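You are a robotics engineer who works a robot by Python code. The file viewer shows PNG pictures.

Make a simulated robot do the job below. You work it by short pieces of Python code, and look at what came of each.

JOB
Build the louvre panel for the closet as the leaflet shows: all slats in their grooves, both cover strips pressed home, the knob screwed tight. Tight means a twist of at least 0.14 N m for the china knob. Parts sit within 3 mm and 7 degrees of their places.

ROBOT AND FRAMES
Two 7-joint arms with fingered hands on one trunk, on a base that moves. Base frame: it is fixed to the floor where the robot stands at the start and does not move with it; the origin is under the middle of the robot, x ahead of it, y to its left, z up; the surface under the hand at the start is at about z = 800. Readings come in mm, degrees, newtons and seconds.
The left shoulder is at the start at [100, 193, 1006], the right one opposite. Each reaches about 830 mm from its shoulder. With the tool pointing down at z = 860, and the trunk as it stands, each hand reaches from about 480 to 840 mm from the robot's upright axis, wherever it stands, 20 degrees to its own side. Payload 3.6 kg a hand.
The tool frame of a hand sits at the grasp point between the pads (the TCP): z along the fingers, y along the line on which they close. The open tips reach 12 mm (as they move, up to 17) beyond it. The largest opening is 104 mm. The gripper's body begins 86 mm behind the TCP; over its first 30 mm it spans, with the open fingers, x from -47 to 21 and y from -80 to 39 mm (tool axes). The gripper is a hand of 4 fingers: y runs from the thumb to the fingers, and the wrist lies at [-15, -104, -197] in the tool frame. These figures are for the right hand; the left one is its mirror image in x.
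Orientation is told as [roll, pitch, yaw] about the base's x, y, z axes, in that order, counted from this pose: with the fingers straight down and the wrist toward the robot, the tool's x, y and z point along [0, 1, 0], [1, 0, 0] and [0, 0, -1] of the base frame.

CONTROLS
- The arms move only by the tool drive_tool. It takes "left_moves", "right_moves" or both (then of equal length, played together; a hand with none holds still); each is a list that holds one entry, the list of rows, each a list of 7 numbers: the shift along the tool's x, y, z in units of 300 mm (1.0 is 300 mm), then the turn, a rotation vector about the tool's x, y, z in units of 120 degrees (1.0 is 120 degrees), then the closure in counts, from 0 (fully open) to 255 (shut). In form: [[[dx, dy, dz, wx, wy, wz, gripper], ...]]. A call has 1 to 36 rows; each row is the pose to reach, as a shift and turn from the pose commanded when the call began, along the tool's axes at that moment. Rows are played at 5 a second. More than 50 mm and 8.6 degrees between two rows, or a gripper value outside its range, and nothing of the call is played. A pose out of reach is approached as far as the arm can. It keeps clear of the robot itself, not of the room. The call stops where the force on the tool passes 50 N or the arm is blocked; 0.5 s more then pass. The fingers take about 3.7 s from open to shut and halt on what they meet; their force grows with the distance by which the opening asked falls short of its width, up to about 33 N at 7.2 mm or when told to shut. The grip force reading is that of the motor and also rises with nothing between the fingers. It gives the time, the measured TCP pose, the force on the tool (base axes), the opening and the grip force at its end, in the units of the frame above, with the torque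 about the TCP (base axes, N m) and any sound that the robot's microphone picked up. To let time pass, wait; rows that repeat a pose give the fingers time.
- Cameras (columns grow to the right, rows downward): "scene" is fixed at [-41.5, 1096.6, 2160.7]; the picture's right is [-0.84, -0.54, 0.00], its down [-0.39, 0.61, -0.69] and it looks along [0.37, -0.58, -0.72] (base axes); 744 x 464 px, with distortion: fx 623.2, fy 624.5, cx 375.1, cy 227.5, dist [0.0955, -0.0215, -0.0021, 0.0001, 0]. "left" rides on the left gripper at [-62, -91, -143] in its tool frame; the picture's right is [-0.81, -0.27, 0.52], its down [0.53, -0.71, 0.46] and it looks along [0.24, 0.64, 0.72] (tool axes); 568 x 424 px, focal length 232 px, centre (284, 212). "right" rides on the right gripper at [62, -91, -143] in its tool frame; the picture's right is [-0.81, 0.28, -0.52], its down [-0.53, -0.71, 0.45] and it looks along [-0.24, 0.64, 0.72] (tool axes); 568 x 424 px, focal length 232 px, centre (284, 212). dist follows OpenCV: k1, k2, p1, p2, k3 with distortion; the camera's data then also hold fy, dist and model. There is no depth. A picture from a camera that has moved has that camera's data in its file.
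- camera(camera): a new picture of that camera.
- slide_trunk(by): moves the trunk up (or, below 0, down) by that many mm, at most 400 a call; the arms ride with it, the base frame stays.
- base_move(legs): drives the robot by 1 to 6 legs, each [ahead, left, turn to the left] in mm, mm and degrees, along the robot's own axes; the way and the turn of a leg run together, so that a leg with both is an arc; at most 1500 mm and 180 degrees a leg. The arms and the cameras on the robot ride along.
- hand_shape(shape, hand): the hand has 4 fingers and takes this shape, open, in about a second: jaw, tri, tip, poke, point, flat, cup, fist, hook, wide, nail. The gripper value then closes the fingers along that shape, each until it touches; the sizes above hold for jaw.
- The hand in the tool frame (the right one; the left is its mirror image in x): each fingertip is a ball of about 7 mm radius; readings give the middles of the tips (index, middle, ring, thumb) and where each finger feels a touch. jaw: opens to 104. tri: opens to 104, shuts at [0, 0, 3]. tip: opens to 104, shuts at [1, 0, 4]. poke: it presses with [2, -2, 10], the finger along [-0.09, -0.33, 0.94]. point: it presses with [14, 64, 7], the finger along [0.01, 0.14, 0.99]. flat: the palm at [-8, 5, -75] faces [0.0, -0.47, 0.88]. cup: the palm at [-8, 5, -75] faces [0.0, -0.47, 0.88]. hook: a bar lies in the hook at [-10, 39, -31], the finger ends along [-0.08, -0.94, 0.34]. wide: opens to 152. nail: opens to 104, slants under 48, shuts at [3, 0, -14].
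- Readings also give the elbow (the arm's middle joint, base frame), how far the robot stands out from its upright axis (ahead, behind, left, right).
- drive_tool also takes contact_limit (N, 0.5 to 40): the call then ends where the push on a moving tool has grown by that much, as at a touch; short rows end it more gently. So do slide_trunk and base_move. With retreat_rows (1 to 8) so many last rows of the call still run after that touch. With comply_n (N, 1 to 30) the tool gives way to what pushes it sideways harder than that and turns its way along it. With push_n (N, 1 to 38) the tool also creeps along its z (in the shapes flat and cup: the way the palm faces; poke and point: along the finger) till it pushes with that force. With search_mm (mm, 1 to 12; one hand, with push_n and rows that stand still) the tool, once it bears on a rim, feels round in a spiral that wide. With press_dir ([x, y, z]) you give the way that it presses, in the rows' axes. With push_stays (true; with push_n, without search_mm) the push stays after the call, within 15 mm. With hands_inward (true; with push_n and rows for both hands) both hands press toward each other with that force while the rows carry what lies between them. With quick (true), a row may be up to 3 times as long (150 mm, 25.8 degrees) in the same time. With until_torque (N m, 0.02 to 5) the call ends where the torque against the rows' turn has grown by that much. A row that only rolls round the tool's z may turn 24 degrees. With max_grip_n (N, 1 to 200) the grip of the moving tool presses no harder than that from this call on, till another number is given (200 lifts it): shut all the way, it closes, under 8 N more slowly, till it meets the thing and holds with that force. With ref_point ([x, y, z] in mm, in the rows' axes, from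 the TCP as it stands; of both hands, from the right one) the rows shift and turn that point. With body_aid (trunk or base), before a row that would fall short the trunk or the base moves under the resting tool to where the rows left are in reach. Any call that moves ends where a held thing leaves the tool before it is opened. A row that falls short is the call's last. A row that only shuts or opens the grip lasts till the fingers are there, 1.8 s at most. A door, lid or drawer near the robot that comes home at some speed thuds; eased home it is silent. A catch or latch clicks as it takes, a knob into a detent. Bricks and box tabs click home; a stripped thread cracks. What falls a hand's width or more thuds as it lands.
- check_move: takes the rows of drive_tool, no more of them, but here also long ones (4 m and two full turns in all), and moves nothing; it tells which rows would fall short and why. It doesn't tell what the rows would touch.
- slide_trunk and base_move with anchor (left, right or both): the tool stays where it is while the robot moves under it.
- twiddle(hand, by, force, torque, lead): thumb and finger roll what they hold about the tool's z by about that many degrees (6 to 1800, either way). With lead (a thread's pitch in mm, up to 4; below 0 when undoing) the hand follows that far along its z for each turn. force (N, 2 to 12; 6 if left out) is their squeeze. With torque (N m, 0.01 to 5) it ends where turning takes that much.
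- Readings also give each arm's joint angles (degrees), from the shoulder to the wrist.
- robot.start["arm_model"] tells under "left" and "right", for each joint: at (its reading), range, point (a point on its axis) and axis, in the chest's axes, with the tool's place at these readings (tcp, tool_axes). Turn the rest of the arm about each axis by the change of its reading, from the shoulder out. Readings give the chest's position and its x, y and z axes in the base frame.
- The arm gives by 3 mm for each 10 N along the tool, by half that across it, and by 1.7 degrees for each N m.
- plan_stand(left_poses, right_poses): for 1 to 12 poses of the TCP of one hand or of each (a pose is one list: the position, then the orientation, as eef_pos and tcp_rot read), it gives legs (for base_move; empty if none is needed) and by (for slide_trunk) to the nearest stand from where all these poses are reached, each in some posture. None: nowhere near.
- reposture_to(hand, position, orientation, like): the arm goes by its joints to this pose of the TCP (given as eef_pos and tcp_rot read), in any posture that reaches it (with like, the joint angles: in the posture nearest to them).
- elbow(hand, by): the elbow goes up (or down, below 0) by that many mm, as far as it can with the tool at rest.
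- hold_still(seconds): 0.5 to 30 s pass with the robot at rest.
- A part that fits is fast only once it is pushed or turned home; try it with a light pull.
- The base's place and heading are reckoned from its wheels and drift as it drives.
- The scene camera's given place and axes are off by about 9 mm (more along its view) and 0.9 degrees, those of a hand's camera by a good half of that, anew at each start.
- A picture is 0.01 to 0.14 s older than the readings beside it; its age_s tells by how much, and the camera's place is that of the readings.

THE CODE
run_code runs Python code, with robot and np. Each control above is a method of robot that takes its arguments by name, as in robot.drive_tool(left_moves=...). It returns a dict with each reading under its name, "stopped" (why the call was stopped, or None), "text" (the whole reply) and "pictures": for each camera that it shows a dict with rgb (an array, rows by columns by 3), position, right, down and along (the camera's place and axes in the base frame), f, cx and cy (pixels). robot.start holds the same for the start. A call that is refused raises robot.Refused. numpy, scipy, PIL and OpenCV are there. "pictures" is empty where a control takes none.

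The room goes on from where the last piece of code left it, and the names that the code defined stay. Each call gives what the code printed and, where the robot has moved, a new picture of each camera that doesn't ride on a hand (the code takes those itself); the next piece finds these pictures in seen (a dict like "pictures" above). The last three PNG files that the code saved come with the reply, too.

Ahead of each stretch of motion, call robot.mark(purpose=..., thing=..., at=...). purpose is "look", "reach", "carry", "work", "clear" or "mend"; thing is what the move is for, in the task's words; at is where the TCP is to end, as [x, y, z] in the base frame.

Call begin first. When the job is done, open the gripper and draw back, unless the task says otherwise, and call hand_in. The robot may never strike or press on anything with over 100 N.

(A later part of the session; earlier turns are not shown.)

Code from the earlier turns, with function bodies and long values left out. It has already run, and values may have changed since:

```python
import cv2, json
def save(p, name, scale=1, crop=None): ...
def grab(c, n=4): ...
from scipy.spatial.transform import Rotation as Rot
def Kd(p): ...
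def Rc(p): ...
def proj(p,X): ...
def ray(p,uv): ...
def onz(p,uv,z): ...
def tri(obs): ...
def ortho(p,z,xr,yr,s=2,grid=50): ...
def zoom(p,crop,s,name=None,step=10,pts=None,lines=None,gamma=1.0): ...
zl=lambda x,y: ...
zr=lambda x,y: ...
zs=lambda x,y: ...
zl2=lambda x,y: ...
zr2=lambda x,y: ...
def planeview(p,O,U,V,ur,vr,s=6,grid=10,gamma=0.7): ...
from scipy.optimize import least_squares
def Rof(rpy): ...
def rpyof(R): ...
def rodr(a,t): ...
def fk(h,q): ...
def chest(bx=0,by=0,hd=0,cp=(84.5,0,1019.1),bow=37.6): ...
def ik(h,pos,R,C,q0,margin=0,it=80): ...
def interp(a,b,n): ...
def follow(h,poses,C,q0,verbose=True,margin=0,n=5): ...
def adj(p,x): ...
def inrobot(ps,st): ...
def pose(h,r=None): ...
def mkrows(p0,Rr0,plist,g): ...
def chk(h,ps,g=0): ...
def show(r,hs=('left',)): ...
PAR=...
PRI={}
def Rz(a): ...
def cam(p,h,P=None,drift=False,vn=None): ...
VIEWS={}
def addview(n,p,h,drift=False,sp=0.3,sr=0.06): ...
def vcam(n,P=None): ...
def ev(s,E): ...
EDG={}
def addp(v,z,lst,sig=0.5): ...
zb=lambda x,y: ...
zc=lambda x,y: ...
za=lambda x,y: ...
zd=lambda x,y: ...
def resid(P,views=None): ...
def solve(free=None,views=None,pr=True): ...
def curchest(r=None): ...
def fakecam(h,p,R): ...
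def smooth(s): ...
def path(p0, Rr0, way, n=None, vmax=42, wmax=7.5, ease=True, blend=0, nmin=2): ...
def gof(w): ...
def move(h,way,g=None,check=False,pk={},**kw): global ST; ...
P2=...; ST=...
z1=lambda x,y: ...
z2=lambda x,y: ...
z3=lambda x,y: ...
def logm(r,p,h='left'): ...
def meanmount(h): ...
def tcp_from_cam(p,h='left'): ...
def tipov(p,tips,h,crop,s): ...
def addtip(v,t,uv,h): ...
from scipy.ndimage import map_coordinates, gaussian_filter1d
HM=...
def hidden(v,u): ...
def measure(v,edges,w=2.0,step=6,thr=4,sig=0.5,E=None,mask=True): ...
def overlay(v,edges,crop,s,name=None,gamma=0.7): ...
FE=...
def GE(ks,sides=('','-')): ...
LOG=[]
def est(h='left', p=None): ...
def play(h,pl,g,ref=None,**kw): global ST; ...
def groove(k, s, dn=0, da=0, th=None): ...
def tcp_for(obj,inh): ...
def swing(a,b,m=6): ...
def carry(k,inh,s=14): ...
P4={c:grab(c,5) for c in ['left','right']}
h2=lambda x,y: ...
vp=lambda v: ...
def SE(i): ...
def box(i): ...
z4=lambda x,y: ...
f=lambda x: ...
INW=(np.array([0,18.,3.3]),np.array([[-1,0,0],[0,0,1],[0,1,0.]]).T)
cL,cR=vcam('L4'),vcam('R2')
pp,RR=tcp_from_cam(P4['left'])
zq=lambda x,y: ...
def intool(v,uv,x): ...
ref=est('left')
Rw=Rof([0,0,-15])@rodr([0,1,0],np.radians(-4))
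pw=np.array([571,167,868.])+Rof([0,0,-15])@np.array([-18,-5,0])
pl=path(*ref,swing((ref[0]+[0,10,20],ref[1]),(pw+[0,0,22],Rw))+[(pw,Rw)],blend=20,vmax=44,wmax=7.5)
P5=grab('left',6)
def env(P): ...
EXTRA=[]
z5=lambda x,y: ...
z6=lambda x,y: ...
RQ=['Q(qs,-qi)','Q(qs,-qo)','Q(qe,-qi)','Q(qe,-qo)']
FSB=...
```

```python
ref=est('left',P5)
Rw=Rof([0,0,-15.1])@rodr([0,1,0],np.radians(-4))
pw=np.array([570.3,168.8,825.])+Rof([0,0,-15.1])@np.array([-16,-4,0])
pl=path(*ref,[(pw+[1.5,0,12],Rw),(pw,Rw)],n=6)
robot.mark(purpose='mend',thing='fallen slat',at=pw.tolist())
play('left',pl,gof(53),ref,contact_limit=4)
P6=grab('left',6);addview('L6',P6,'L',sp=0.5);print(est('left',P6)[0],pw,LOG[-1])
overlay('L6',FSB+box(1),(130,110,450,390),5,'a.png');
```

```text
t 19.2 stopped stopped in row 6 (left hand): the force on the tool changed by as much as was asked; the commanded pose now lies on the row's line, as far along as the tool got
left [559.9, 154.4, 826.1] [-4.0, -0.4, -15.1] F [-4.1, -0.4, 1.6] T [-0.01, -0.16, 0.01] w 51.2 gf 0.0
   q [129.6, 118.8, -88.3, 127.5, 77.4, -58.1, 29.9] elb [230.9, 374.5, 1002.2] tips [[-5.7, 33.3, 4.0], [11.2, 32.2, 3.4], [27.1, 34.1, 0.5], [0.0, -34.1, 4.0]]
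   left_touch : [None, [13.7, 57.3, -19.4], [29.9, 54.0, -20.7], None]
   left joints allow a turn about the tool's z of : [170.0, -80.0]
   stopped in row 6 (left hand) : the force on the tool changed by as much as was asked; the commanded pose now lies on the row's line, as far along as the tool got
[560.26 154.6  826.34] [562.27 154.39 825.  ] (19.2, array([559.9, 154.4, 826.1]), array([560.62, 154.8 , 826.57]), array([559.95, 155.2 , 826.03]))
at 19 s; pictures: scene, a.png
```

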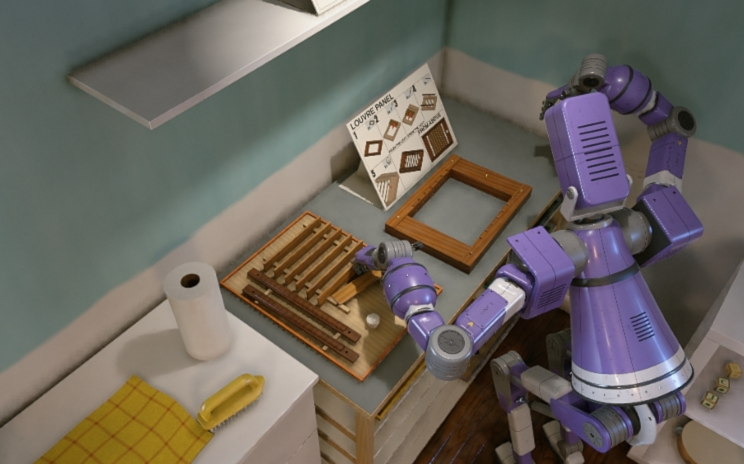

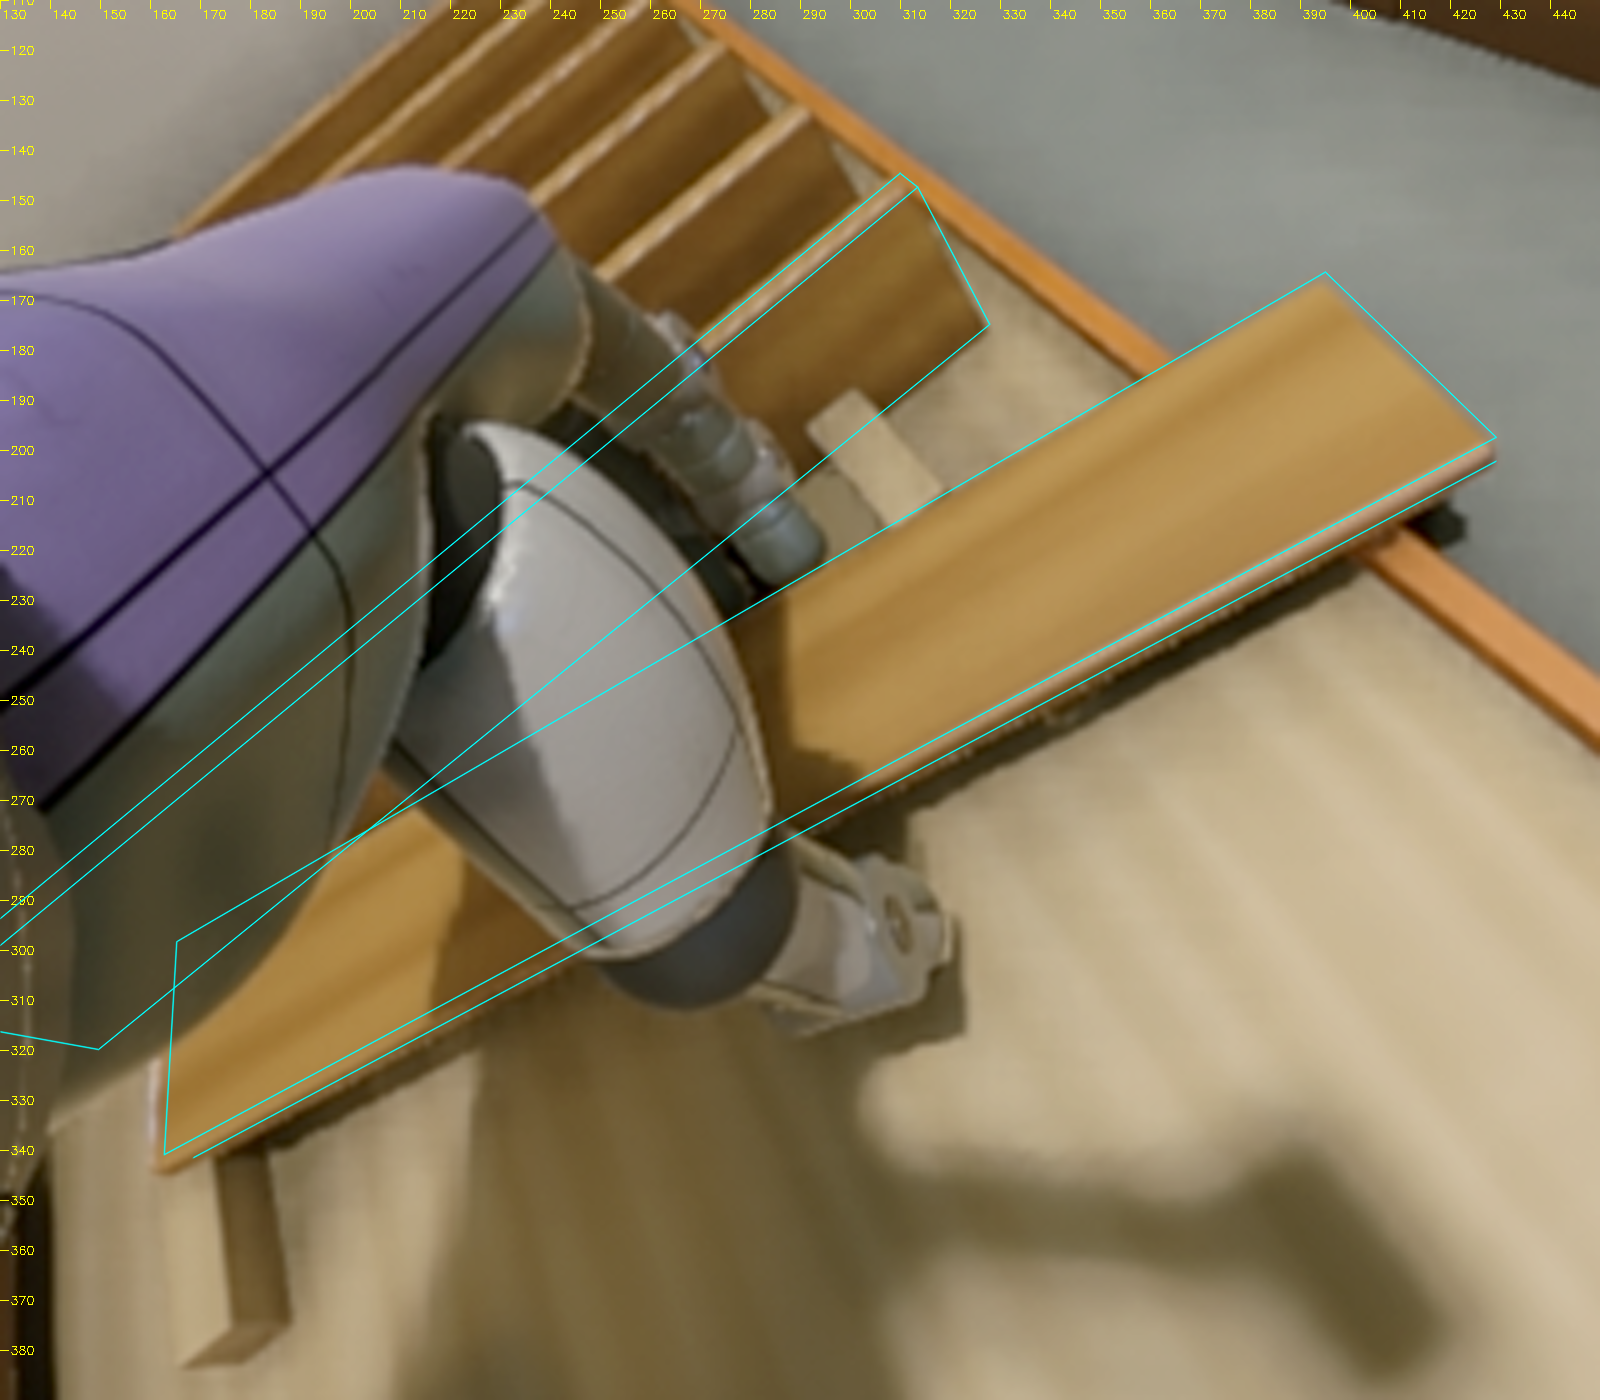

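```python
ref=est('left',P6)
pw=ref[0]+[-0.6,0.1,-1.6]
robot.mark(purpose='mend',thing='fallen slat',at=pw.tolist())
play('left',[(pw,ref[1])]*4,[gof(48),255,255,255],ref,max_grip_n=6)
P7=grab('left',6);addview('L7',P7,'L',sp=0.5);print(est('left',P7)[0],pw,LOG[-1])
overlay('L7',FSB+box(1),(130,110,450,390),5,'a.png');
```

```text
t 20.7 stopped None
left [561.5, 155.2, 825.1] [-3.6, -0.1, -15.3] F [0.5, 0.4, 1.4] T [0.0, 0.02, 0.0] w 35.3 gf 5.6
   q [129.4, 118.5, -88.2, 127.3, 77.2, -58.4, 29.9] elb [228.7, 373.0, 1005.6] tips [[-6.1, 25.9, 4.1], [11.8, 26.6, 4.1], [26.4, 26.1, -0.7], [-0.1, -24.7, 2.5]]
   left_mean force : [0.13, -0.25, 1.12]
   left_touch : [[-5.9, 20.6, 4.0], [11.0, 20.4, 3.4], [26.2, 20.0, -0.3], [0.2, -18.6, 3.2]]
   right_mean force : [-0.34, -0.17, -0.2]
   left joints allow a turn about the tool's z of : [170.0, -80.0]
[561.84 155.01 825.06] [559.66 154.7  824.74] (20.7, array([561.5, 155.2, 825.1]), array([562.18, 154.82, 825.03]), array([561.07, 155.94, 825.13]))
at 21 s; pictures: scene, a.png
```

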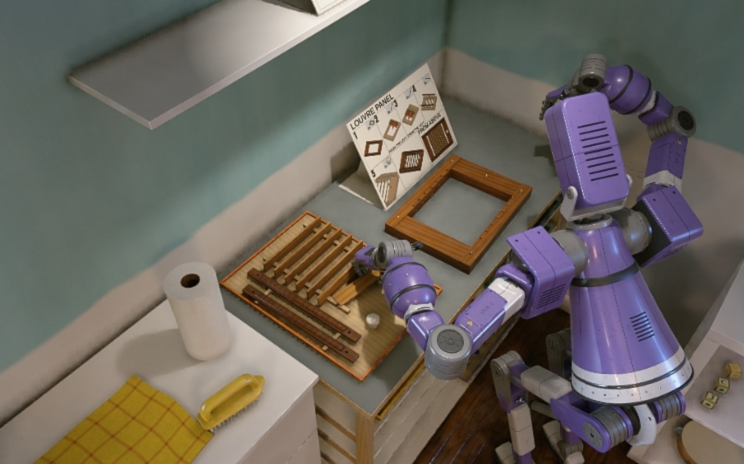

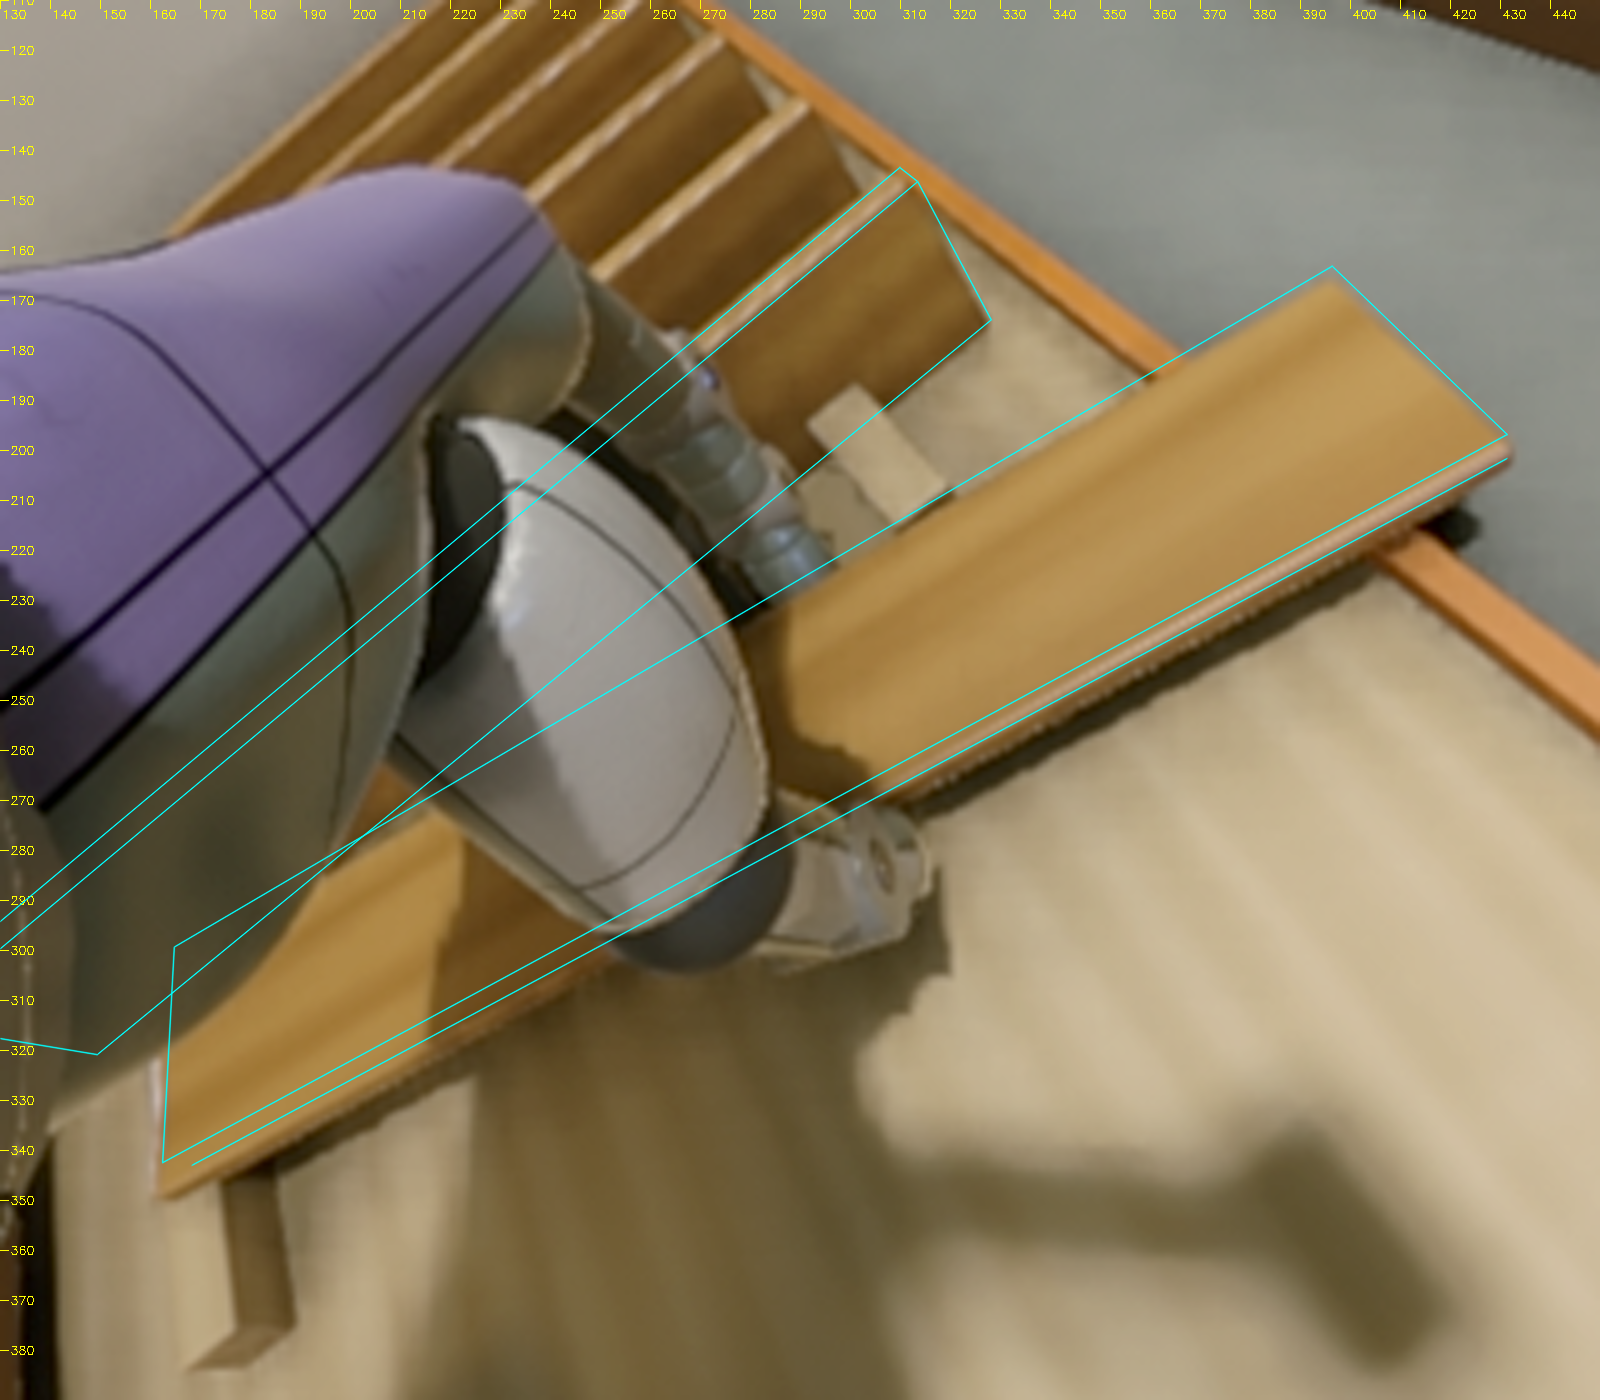

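```python
ref=est('left',P7)
pw=ref[0]+[-3,0,14]
robot.mark(purpose='mend',thing='fallen slat',at=pw.tolist())
play('left',path(*ref,[(pw,ref[1])],n=3),255,ref)
P8=grab('left',6);addview('L8',P8,'L',sp=0.5);print(est('left',P8)[0],pw,LOG[-1])
save(np.vstack([zoom(P7,(130,140,450,370),3.5,gamma=0.7),zoom(P8,(130,140,450,370),3.5,gamma=0.7)]),'a.png')
```

```text
t 21.8 stopped None
left [559.7, 154.0, 837.4] [-3.6, -0.1, -15.2] F [-0.1, 0.4, -1.2] T [0.03, -0.04, 0.03] w 35.6 gf 5.9
   q [129.5, 118.8, -85.5, 127.7, 79.1, -60.6, 29.6] elb [228.5, 373.5, 1005.9] tips [[-6.1, 25.9, 4.1], [11.8, 26.6, 4.1], [26.4, 26.1, -0.7], [-0.1, -24.7, 2.5]]
   left_touch : [[-6.0, 20.9, 4.5], [10.8, 20.0, 3.6], [27.1, 20.6, -0.1], [-0.3, -18.6, 3.7]]
   left joints allow a turn about the tool's z of : [140.0, -80.0]
[559.5  154.22 837.55] [558.84 155.01 839.06] (21.8, array([559.7, 154. , 837.4]), array([559.3 , 154.44, 837.71]), array([558.11, 155.9 , 838.17]))
at 22 s; pictures: scene, a.png
```

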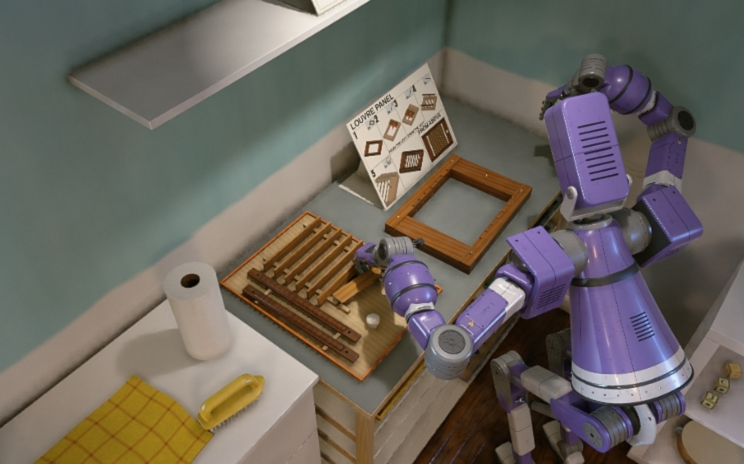

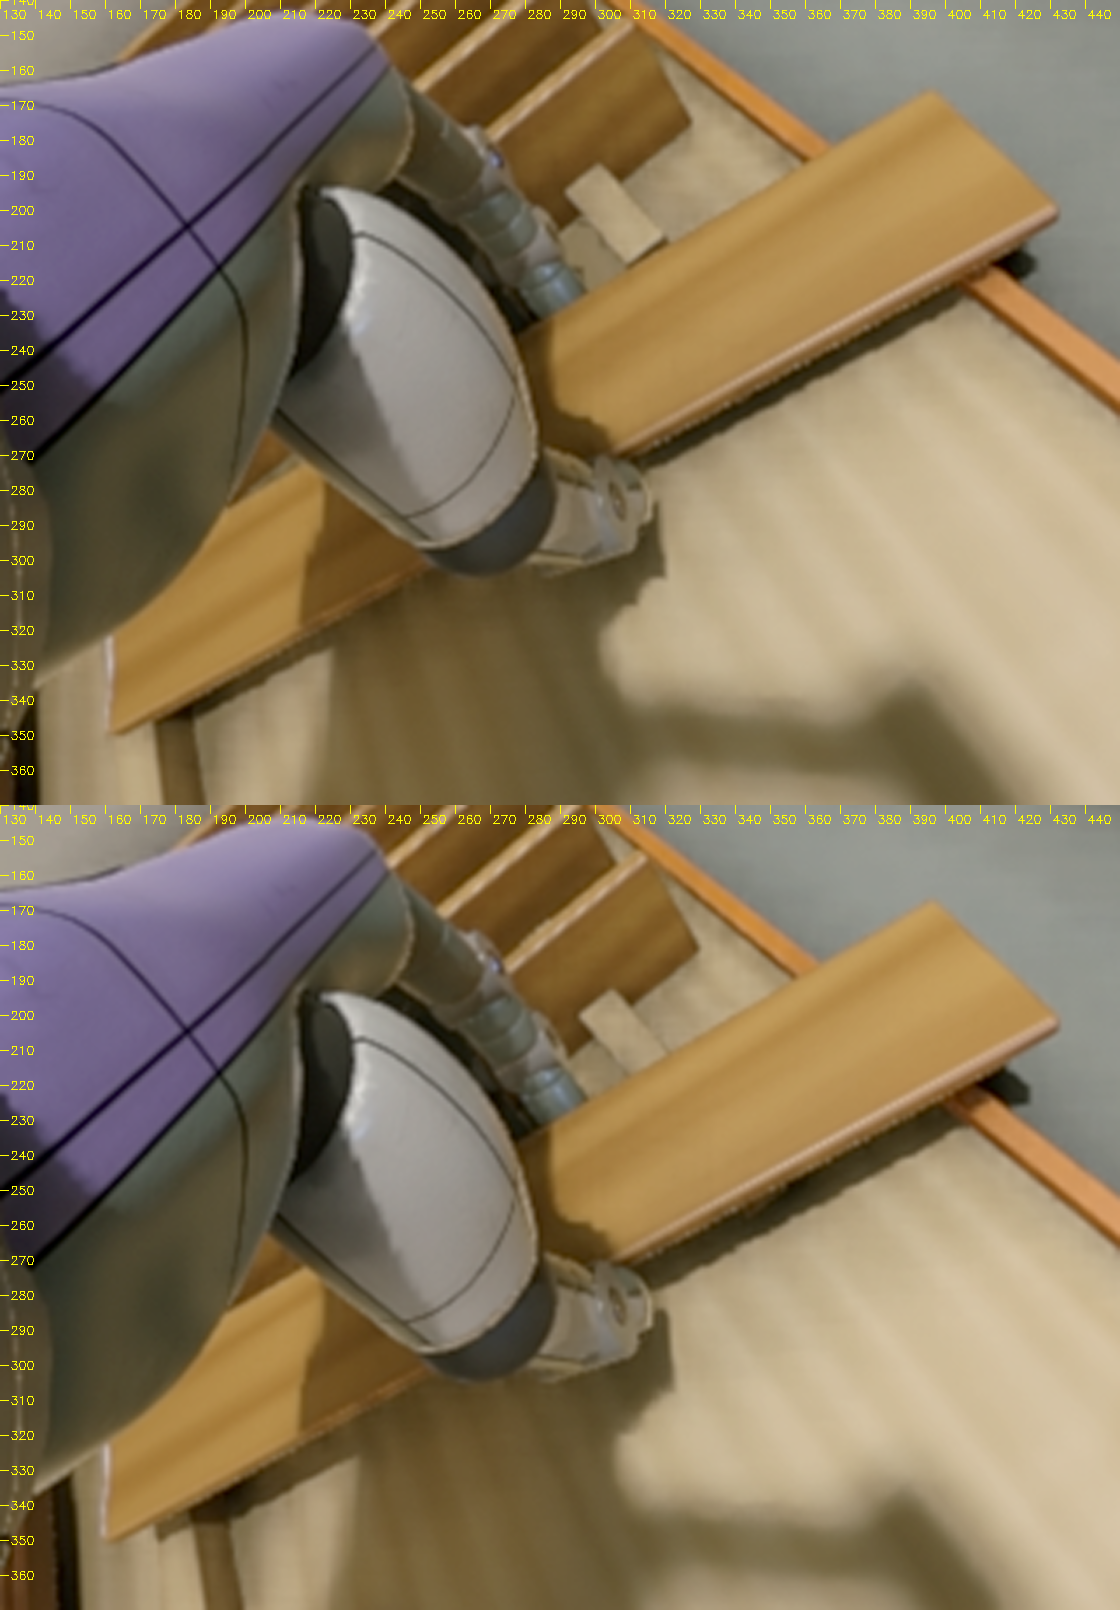

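```python
import itertools
def sil(c,o,R,half,cen,rho):
    # silhouette edges of a rounded box; (o,R): object pose, cen: box middle in object axes
    hi=np.array(half)-rho;C=R.T@(c['position']-o)-cen;out=[]
    for ax in range(3):
        j,k=[i for i in range(3) if i!=ax]
        for sj,sk in itertools.product((-1,1),(-1,1)):
            fj=sj*C[j]>half[j];fk_=sk*C[k]>half[k]
            if fj==fk_:continue
            a=np.zeros(3);a[j]=sj*hi[j];a[k]=sk*hi[k];b=a.copy();a[ax]=-hi[ax];b[ax]=hi[ax]
            n=np.cross(b-a,C-a);n/=np.linalg.norm(n)
            if n[j]*sj+n[k]*sk<0:n=-n
            out.append(((ax,sj,sk),o+R@(cen+a+rho*n),o+R@(cen+b+rho*n)))
    return out
def inpoly(ms,u,m=1.5): return any(cv2.pointPolygonTest(np.float32(k),(float(u[0]),float(u[1])),True)>-m for k in ms)
def edgepts(c,A,B,masks,w,step=4,thr=3,t0=0.04,t1=0.96):
    im=c['rgb'].astype(np.float32);ua,ub=proj(c,A),proj(c,B);Lp=np.linalg.norm(ub-ua)
    if Lp<1.5 or min(ua[0],ub[0])<-5000:return []
    m=max(1,int(Lp/step));d=(ub-ua)/Lp;n=np.array([-d[1],d[0]]);hw=min(1.8,Lp/4);out=[]
    for t in t0+(t1-t0)*(np.arange(m)+0.5)/m:
        u=proj(c,A+t*(B-A))
        if not(4<u[0]<im.shape[1]-4 and 4<u[1]<im.shape[0]-4) or inpoly(masks,u):continue
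        ss=np.arange(-w-1,w+1.01,0.1);G=u-0.5+ss[:,None,None]*n+np.linspace(-hw,hw,5)[None,:,None]*d
        pr=cv2.remap(im,G[...,0].astype(np.float32),G[...,1].astype(np.float32),cv2.INTER_CUBIC).mean(1)
        g=np.linalg.norm(gaussian_filter1d(pr,4,axis=0,order=1,mode='nearest'),axis=1)*10
        k=10+np.argmax(g[10:-10])
        if k<=10 or k>=len(ss)-11 or g[k]<thr:continue
        out.append((t,u+ss[k]*n,n))
    return out
def pert(ps,x): return ps[0]+ps[1]@x[:3],ps[1]@Rot.from_rotvec(np.radians(x[3:6])).as_matrix()
def fitbox(cams,ps,half,cen,rho,ws=(4,2.5,1.5),sp=(5,5,5),sr=(8,8,8),pts=(),skip=(),extra=None):
    x=np.zeros(6);cen=np.array(cen,float)
    for w in ws:
        obs=[]
        for ci,(c,masks) in enumerate(cams):
            for key,A,B in sil(c,*pert(ps,x),half,cen,rho):
                if (ci,key) in skip or w==0:continue
                l=edgepts(c,A,B,masks,w)
                if l:obs.append((ci,key,np.array([e[0] for e in l]),np.array([e[1] for e in l]),np.array([e[2] for e in l])))
        def f(x):
            q=pert(ps,x);ss=[{k:(A,B) for k,A,B in sil(c,*q,half,cen,rho)} for c,_ in cams];r=[np.zeros(0)]
            for ci,key,t,uv,n in obs:
                if key not in ss[ci]: r.append(np.zeros(len(t)));continue
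                A,B=ss[ci][key];e=((proj(cams[ci][0],A+t[:,None]*(B-A))-uv)*n).sum(1)/0.4
                r.append(np.sign(e)*np.sqrt(np.log1p(e*e))/max(1,np.sqrt(len(t)/8)))
            for ci,X,uv in pts: r.append((proj(cams[ci][0],q[0]+q[1]@np.array(X))-uv)/0.5)
            if extra: r.append(extra(q))
            return np.r_[np.concatenate(r),x[:3]/sp,x[3:]/sr]
        o=least_squares(f,x);x=o.x
    return pert(ps,x),x,np.sqrt(np.diag(np.linalg.inv(o.jac.T@o.jac))),obs
def boxov(c,ps,half,cen,rho,crop,s,obs=None,ci=0,gamma=0.65,more=()):
    return zoom(c,crop,s,gamma=gamma,lines=[(proj(c,A),proj(c,B)) for k,A,B in sil(c,*ps,half,np.array(cen,float),rho)]+[(proj(c,A),proj(c,B)) for A,B in more],pts=[u for e in (obs or []) if e[0]==ci for u in e[3]])
def compose(a,b): return a[0]+a[1]@b[0],a[1]@b[1]
def rel(a,b): return a[1].T@(b[0]-a[0]),a[1].T@b[1]
SH=(119,3,19.5);SC=(0,0,-19.5);RHO=1.2
BODY=[[0,140],[80,170],[205,138],[240,142],[250,165],[272,176],[299,222],[281,234],[284,266],[308,268],[318,278],[317,294],[300,304],[265,308],[238,292],[208,262],[196,286],[160,324],[138,338],[130,380],[100,424],[0,424]]
tp=tcp_from_cam(P8);c8=cam(P8,'L')
I0=(np.array([16,20.3,2.8]),rodr([0,1,0],np.radians(3.6))@INW[1])
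ps,x,sd,obs=fitbox([(c8,[BODY])],compose(tp,I0),SH,SC,RHO)
INH=rel(tp,ps);print(x,sd,INH[0],Rot.from_matrix(INH[1]@INW[1].T).as_rotvec(degrees=True))
save(boxov(c8,ps,SH,SC,RHO,(140,150,450,370),5,obs),'a.png')
```

```text
[-0.35  2.04  2.04 -2.72 -1.13  1.44] [0.65 0.48 0.43 0.88 0.43 0.71] [16.48 22.34  4.81] [ 2.68  5.04 -1.21]
at 22 s; pictures: a.png
```

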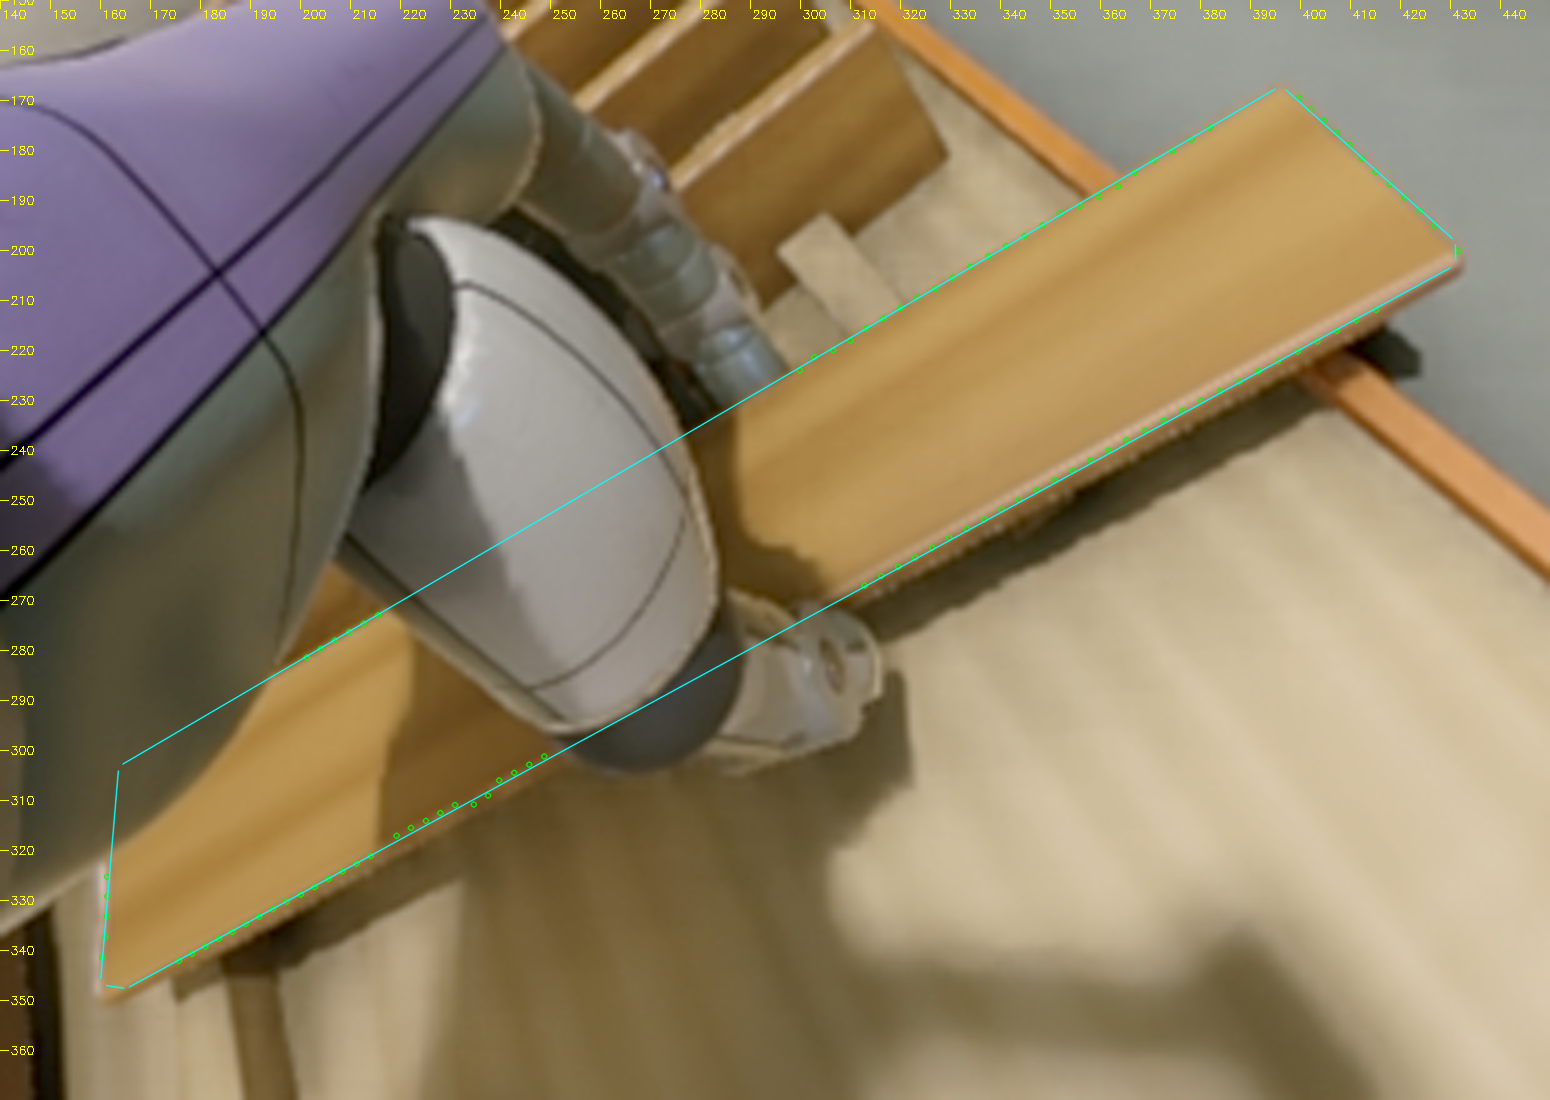

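```python
INH=(np.array([16,20.5,3.0]),rodr([0,0,1],np.radians(-0.5))@rodr([0,1,0],np.radians(4.2))@INW[1])
ref=est('left',P8);end=tcp_for(groove(6,20),INH);print(end[0],rpyof(end[1]))
re=rpyof(end[1]);
W=[[550,152,885,-3.6,0,-15],[540,85,897,-3.6,0,-58],[528,10,900,-3.6,0,-100],[515,-70,902,-4,4,-140]]
W2=[[503,-150,903,-4,14,-180],[500,-240,905,-5,28,-215],[500,-315,905,-6,43,-248],[end[0][0],end[0][1]-6,end[0][2]+20,re[0],re[1],re[2]-360]]
toP=lambda W:[(np.array(w[:3],float),Rof(w[3:])) for w in W]
pl1=path(*ref,toP(W),blend=20,vmax=36,wmax=7);pl2=path(*pl1[-1],toP(W2)+[end],blend=15,vmax=36,wmax=7)
print(len(pl1),len(pl2))
t=chk('left',W+W2+[list(end[0])+list(re)]+[list(tcp_for(groove(6,-22),INH)[0])+list(re)]);print(t)
if 'every row' in t:
    robot.mark(purpose='mend',thing='fallen slat',at=end[0].tolist())
    play('left',pl1,255,ref)
    if ST['stopped'] is None and ST['left_width']>33:
        play('left',pl2,255,pl1[-1])
    P9={c:grab(c,6) for c in ['left','right']};save(P9['left'],'a.png',2);save(P9['right'],'b.png',2);print(est('left',P9['left'])[0])
```

```text
[ 501.12 -353.67  873.34] [-4.84 51.96 87.38]
23 24
left hand would fall short: row 6, 7, 8, 9, 10 (row 6: joint 6, 7 at its end (1 is at the shoulder); short by 23.0 mm and 84.0 degrees; another posture of the arm reaches the last pose; with body_aid the robot looks for a place from which the rows are in reach)
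left fingertips at the last pose, as now bent (base frame): [[509.0, -314.0, 821.0], [492.0, -314.0, 820.0], [476.0, -312.0, 822.0], [502.0, -345.0, 861.0]]
at 22 s; pictures: scene
```

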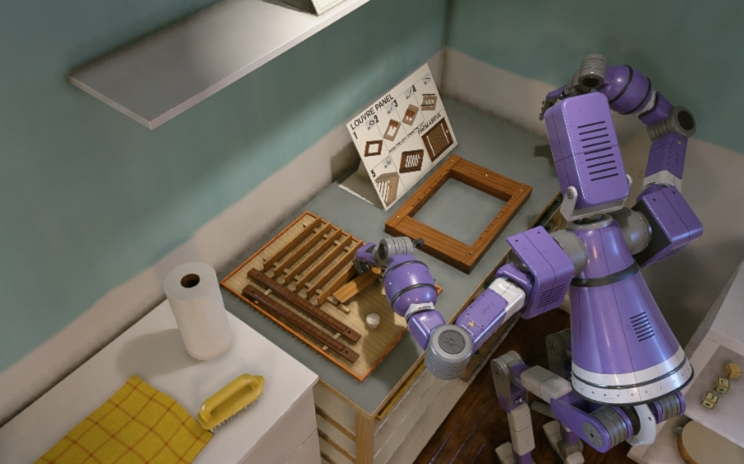

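```python
def mkrows(p0,Rr0,plist,g):
    rows=[];prev=np.zeros(3)
    gs=g if hasattr(g,'__len__') else [g]*len(plist)
    for (p,R),gg in zip(plist,gs):
        d=Rr0.T@(np.array(p)-p0)/300; w=Rot.from_matrix(Rr0.T@R).as_rotvec(degrees=True)
        n=np.linalg.norm(w)
        if n>1e-6 and np.linalg.norm(w*(1-360/n)-prev)<np.linalg.norm(w-prev): w=w*(1-360/n)
        prev=w
        rows.append([float(v) for v in list(d)+list(w/120)+[gg]])
    return rows
allw=W+W2+[list(end[0])+list(re)]+[list(tcp_for(groove(6,-22),INH)[0])+list(re)]
follow('left',allw,curchest(),ST['left_joint angles'])
t=chk('left',allw);print(t)
if 'every row' in t:
    robot.mark(purpose='mend',thing='fallen slat',at=end[0].tolist())
    play('left',pl1,255,ref)
    if ST['stopped'] is None and ST['left_width']>33:
        play('left',pl2,255,pl1[-1])
    P9={c:grab(c,6) for c in ['left','right']};save(P9['left'],'a.png',2);save(P9['right'],'b.png',2);print(est('left',P9['left'])[0])
```

```text
[550. 152. 885.  -4.   0. -15.] [131. 118. -76. 128.  85. -70.  30.] 0.0 elb [ 232.  373. 1006.]
[540.  85. 897.  -4.   0. -58.] [135. 107. -78. 118. 109. -72. -13.] 0.0 0.0 elb [ 291.  358. 1005.]
[ 528.   10.  900.   -4.    0. -100.] [135.  88. -81. 108. 124. -82. -45.] 0.0 0.0 elb [ 380.  308. 1016.]
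[ 515  -70  902   -4    4 -140] [134.  64. -81.  97. 128. -97. -67.] 0.0 0.0 elb [ 461.  208. 1031.]
[ 503 -150  903   -4   14 -180] [ 136.   42.  -82.   92.  121. -108.  -89.] 0.0 0.0 elb [ 493.   95. 1048.]
[ 500 -240  905   -5   28 -215] [ 138.   27.  -83.   91.  106. -109. -113.] 0.0 0.0 elb [ 488.   16. 1063.]
[ 500 -315  905   -6   43 -248] [ 137.   25.  -81.   96.   92.  -99. -141.] 0.0 0.0 elb [ 487.    4. 1057.]
[ 501. -360.  893.   -5.   52. -273.] [ 131.   27.  -79.   95.   89.  -88. -170.] 0.0 0.0 elb [ 492.   13. 1031.]
[ 501. -354.  873.   -5.   52.   87.] [ 129.   29.  -80.   97.   87.  -87. -170.] 0.0 0.0 elb [ 494.   20. 1020.]
[ 502. -328.  840.   -5.   52.   87.] [ 126.   34.  -81.  103.   85.  -84. -169.] 0.1 0.1 elb [ 497.   49. 1003.]
every row is in reach
left fingertips at the last pose, as now bent (base frame): [[509.0, -314.0, 821.0], [492.0, -314.0, 820.0], [476.0, -312.0, 822.0], [502.0, -345.0, 861.0]]
t 26.9 stopped None
left [515.0, -68.4, 903.4] [-3.8, 3.6, -139.8] F [-1.0, 0.4, 0.6] T [0.0, 0.03, 0.02] w 35.8 gf 6.0
   q [133.1, 64.3, -79.5, 97.5, 127.8, -97.1, -66.5] elb [461.7, 210.7, 1028.5] tips [[-5.4, 25.6, 4.4], [11.8, 26.6, 4.1], [26.4, 26.1, -0.7], [-0.9, -25.0, 3.5]]
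   left_touch : [[-6.6, 21.0, 4.1], [11.0, 19.5, 4.9], [27.7, 19.9, 0.0], [-1.1, -18.8, 3.3]]
   left joints allow a turn about the tool's z of : [110.0, -220.0]
t 32.0 stopped None
left [500.6, -352.8, 875.2] [-5.1, 52.4, 87.5] F [0.7, 0.1, -0.7] T [0.0, -0.01, -0.01] w 37.5 gf 6.3
   q [133.3, 29.7, -84.7, 97.8, 90.0, -82.9, -168.8] elb [495.7, 22.6, 1036.7] tips [[-5.4, 26.2, 3.5], [11.8, 26.6, 4.1], [26.4, 26.1, -0.7], [-0.4, -25.5, 2.9]]
   left_touch : [[-6.1, 21.1, 4.5], [11.2, 19.8, 2.5], [25.8, 20.2, 0.5], [-0.3, -19.7, 2.7]]
   left joints allow a turn about the tool's z of : [10.0, -220.0]
[ 501.41 -352.6   875.68]
at 32 s; pictures: scene, a.png, b.png
```

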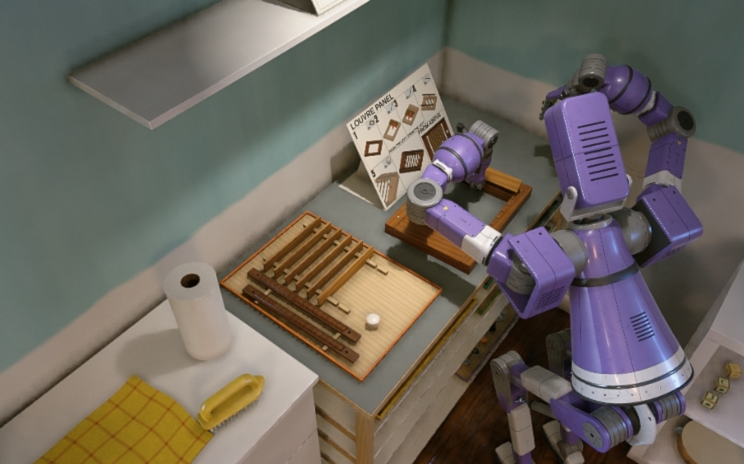

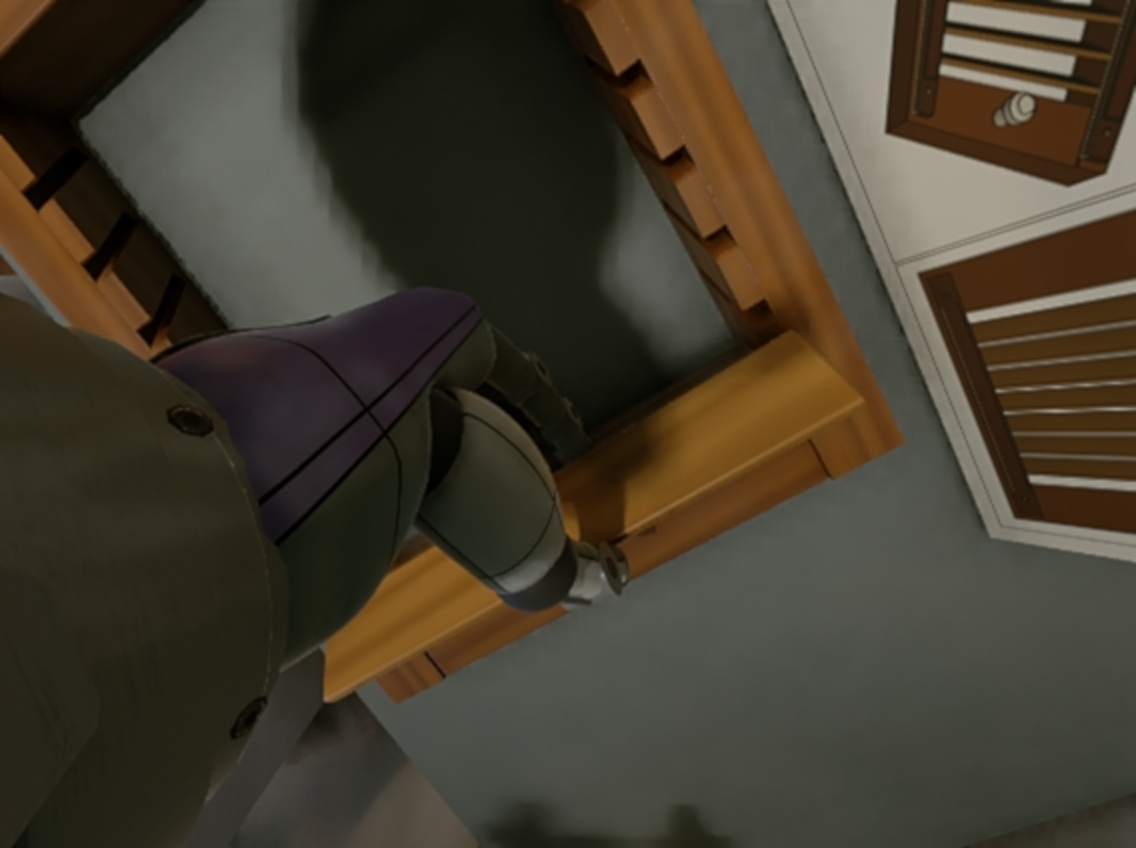

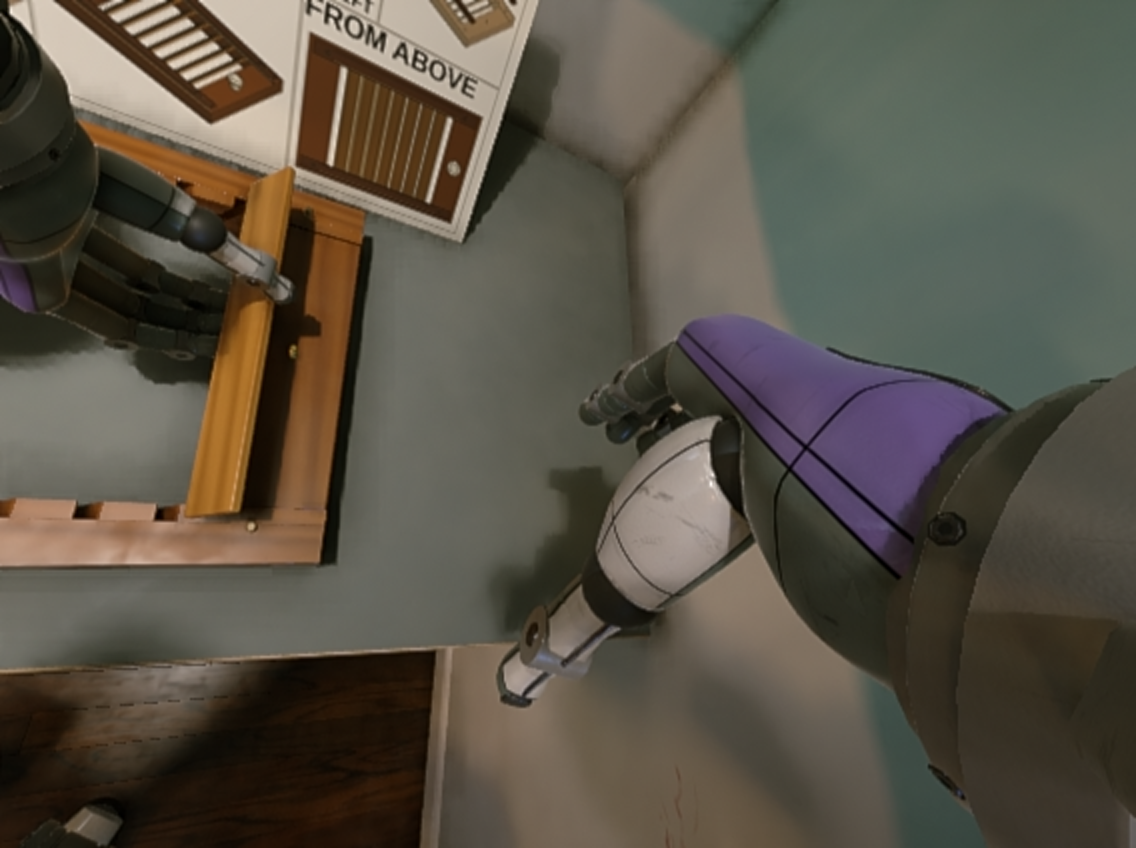

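```python
def hull(c,ps,half,cen,grow=2.5):
    P=np.array([ps[0]+ps[1]@(np.array(cen)+np.array(s)*(np.array(half)+grow)) for s in itertools.product((-1,1),repeat=3)])
    return cv2.convexHull(np.float32(proj(c,P)))[:,0]
def locate(c,edges,masks,ws=(3,1.5),sp=0.7,sr=0.08,pts=()):
    E=env(PAR);x=np.zeros(6);segs=[]
    for e in edges:
        A,B=np.array(ev(e[0],E)),np.array(ev(e[1],E));t0,t1=e[2:4] if len(e)>2 else(0,1);segs.append((A+t0*(B-A),A+t1*(B-A)))
    for w in ws:
        X=[];U=[];N=[];Wt=[]
        for A,B in segs:
            l=edgepts(adj(c,x),A,B,masks,w,step=5,thr=2.5)
            for t,u,n in l:X.append(A+t*(B-A));U.append(u);N.append(n);Wt.append(1/max(1,np.sqrt(len(l)/6)))
        X,U,N,Wt=map(np.array,(X,U,N,Wt))
        def f(x):
            e=((proj(adj(c,x),X)-U)*N).sum(1)/0.4
            ex=[(proj(adj(c,x),ev(s,E))-uv)/0.5 for s,uv in pts]
            return np.r_[np.sign(e)*np.sqrt(np.log1p(e*e))*Wt,np.ravel(ex),x[:3]/sp,x[3:]/sr]
        o=least_squares(f,x);x=o.x
    e=((proj(adj(c,x),X)-U)*N).sum(1)
    print('  cam fix',x,'n',len(X),'med',np.median(np.abs(e)).round(2))
    return adj(c,x),segs
def err_in_groove(ps,k):
    g=groove(k,0);p,R=rel(g,ps);return p,Rot.from_matrix(R).as_rotvec(degrees=True)
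tp=tcp_from_cam(P9['left']);ps0=compose(tp,INH)
cl=cam(P9['left'],'L');cr=dict(vcam('R2'));cr['rgb']=P9['right']['rgb']
LH=[[0,0],[40,55],[118,112],[150,138],[147,155],[116,140],[108,195],[0,180]]
cl,segs=locate(cl,FE[:8]+GE(range(7)),[BODY,hull(cl,ps0,SH,SC)])
cr,_=locate(cr,FE[:8]+GE(range(7)),[LH,hull(cr,ps0,SH,SC)]+HM['R'])
LH2=[[0,0],[40,55],[118,112],[150,138],[147,155],[116,141],[0,150]]
ps,x,sd,obs=fitbox([(cl,[BODY]),(cr,[LH2])],ps0,SH,SC,RHO,ws=(2.5,1.5,1.2))
print(x,sd,err_in_groove(ps,6))
save(boxov(cl,ps,SH,SC,RHO,(140,100,470,370),5,obs,0,more=segs),'a.png');save(boxov(cr,ps,SH,SC,RHO,(60,70,190,290),6,obs,1,more=segs),'b.png')
```

```text
cam fix [-0.9  -0.23 -0.98  0.02  0.03  0.  ] n 180 med 0.12
  cam fix [ 0.02  0.07  0.34  0.02 -0.   -0.01] n 140 med 0.1
[-2.69 -0.57  1.    0.94  0.34 -1.24] [0.13 0.19 0.15 0.37 0.11 0.11] (array([ -1.62,  -3.07, -20.46]), array([ 0.51,  0.32, -1.55]))
at 32 s; pictures: a.png, b.png
```

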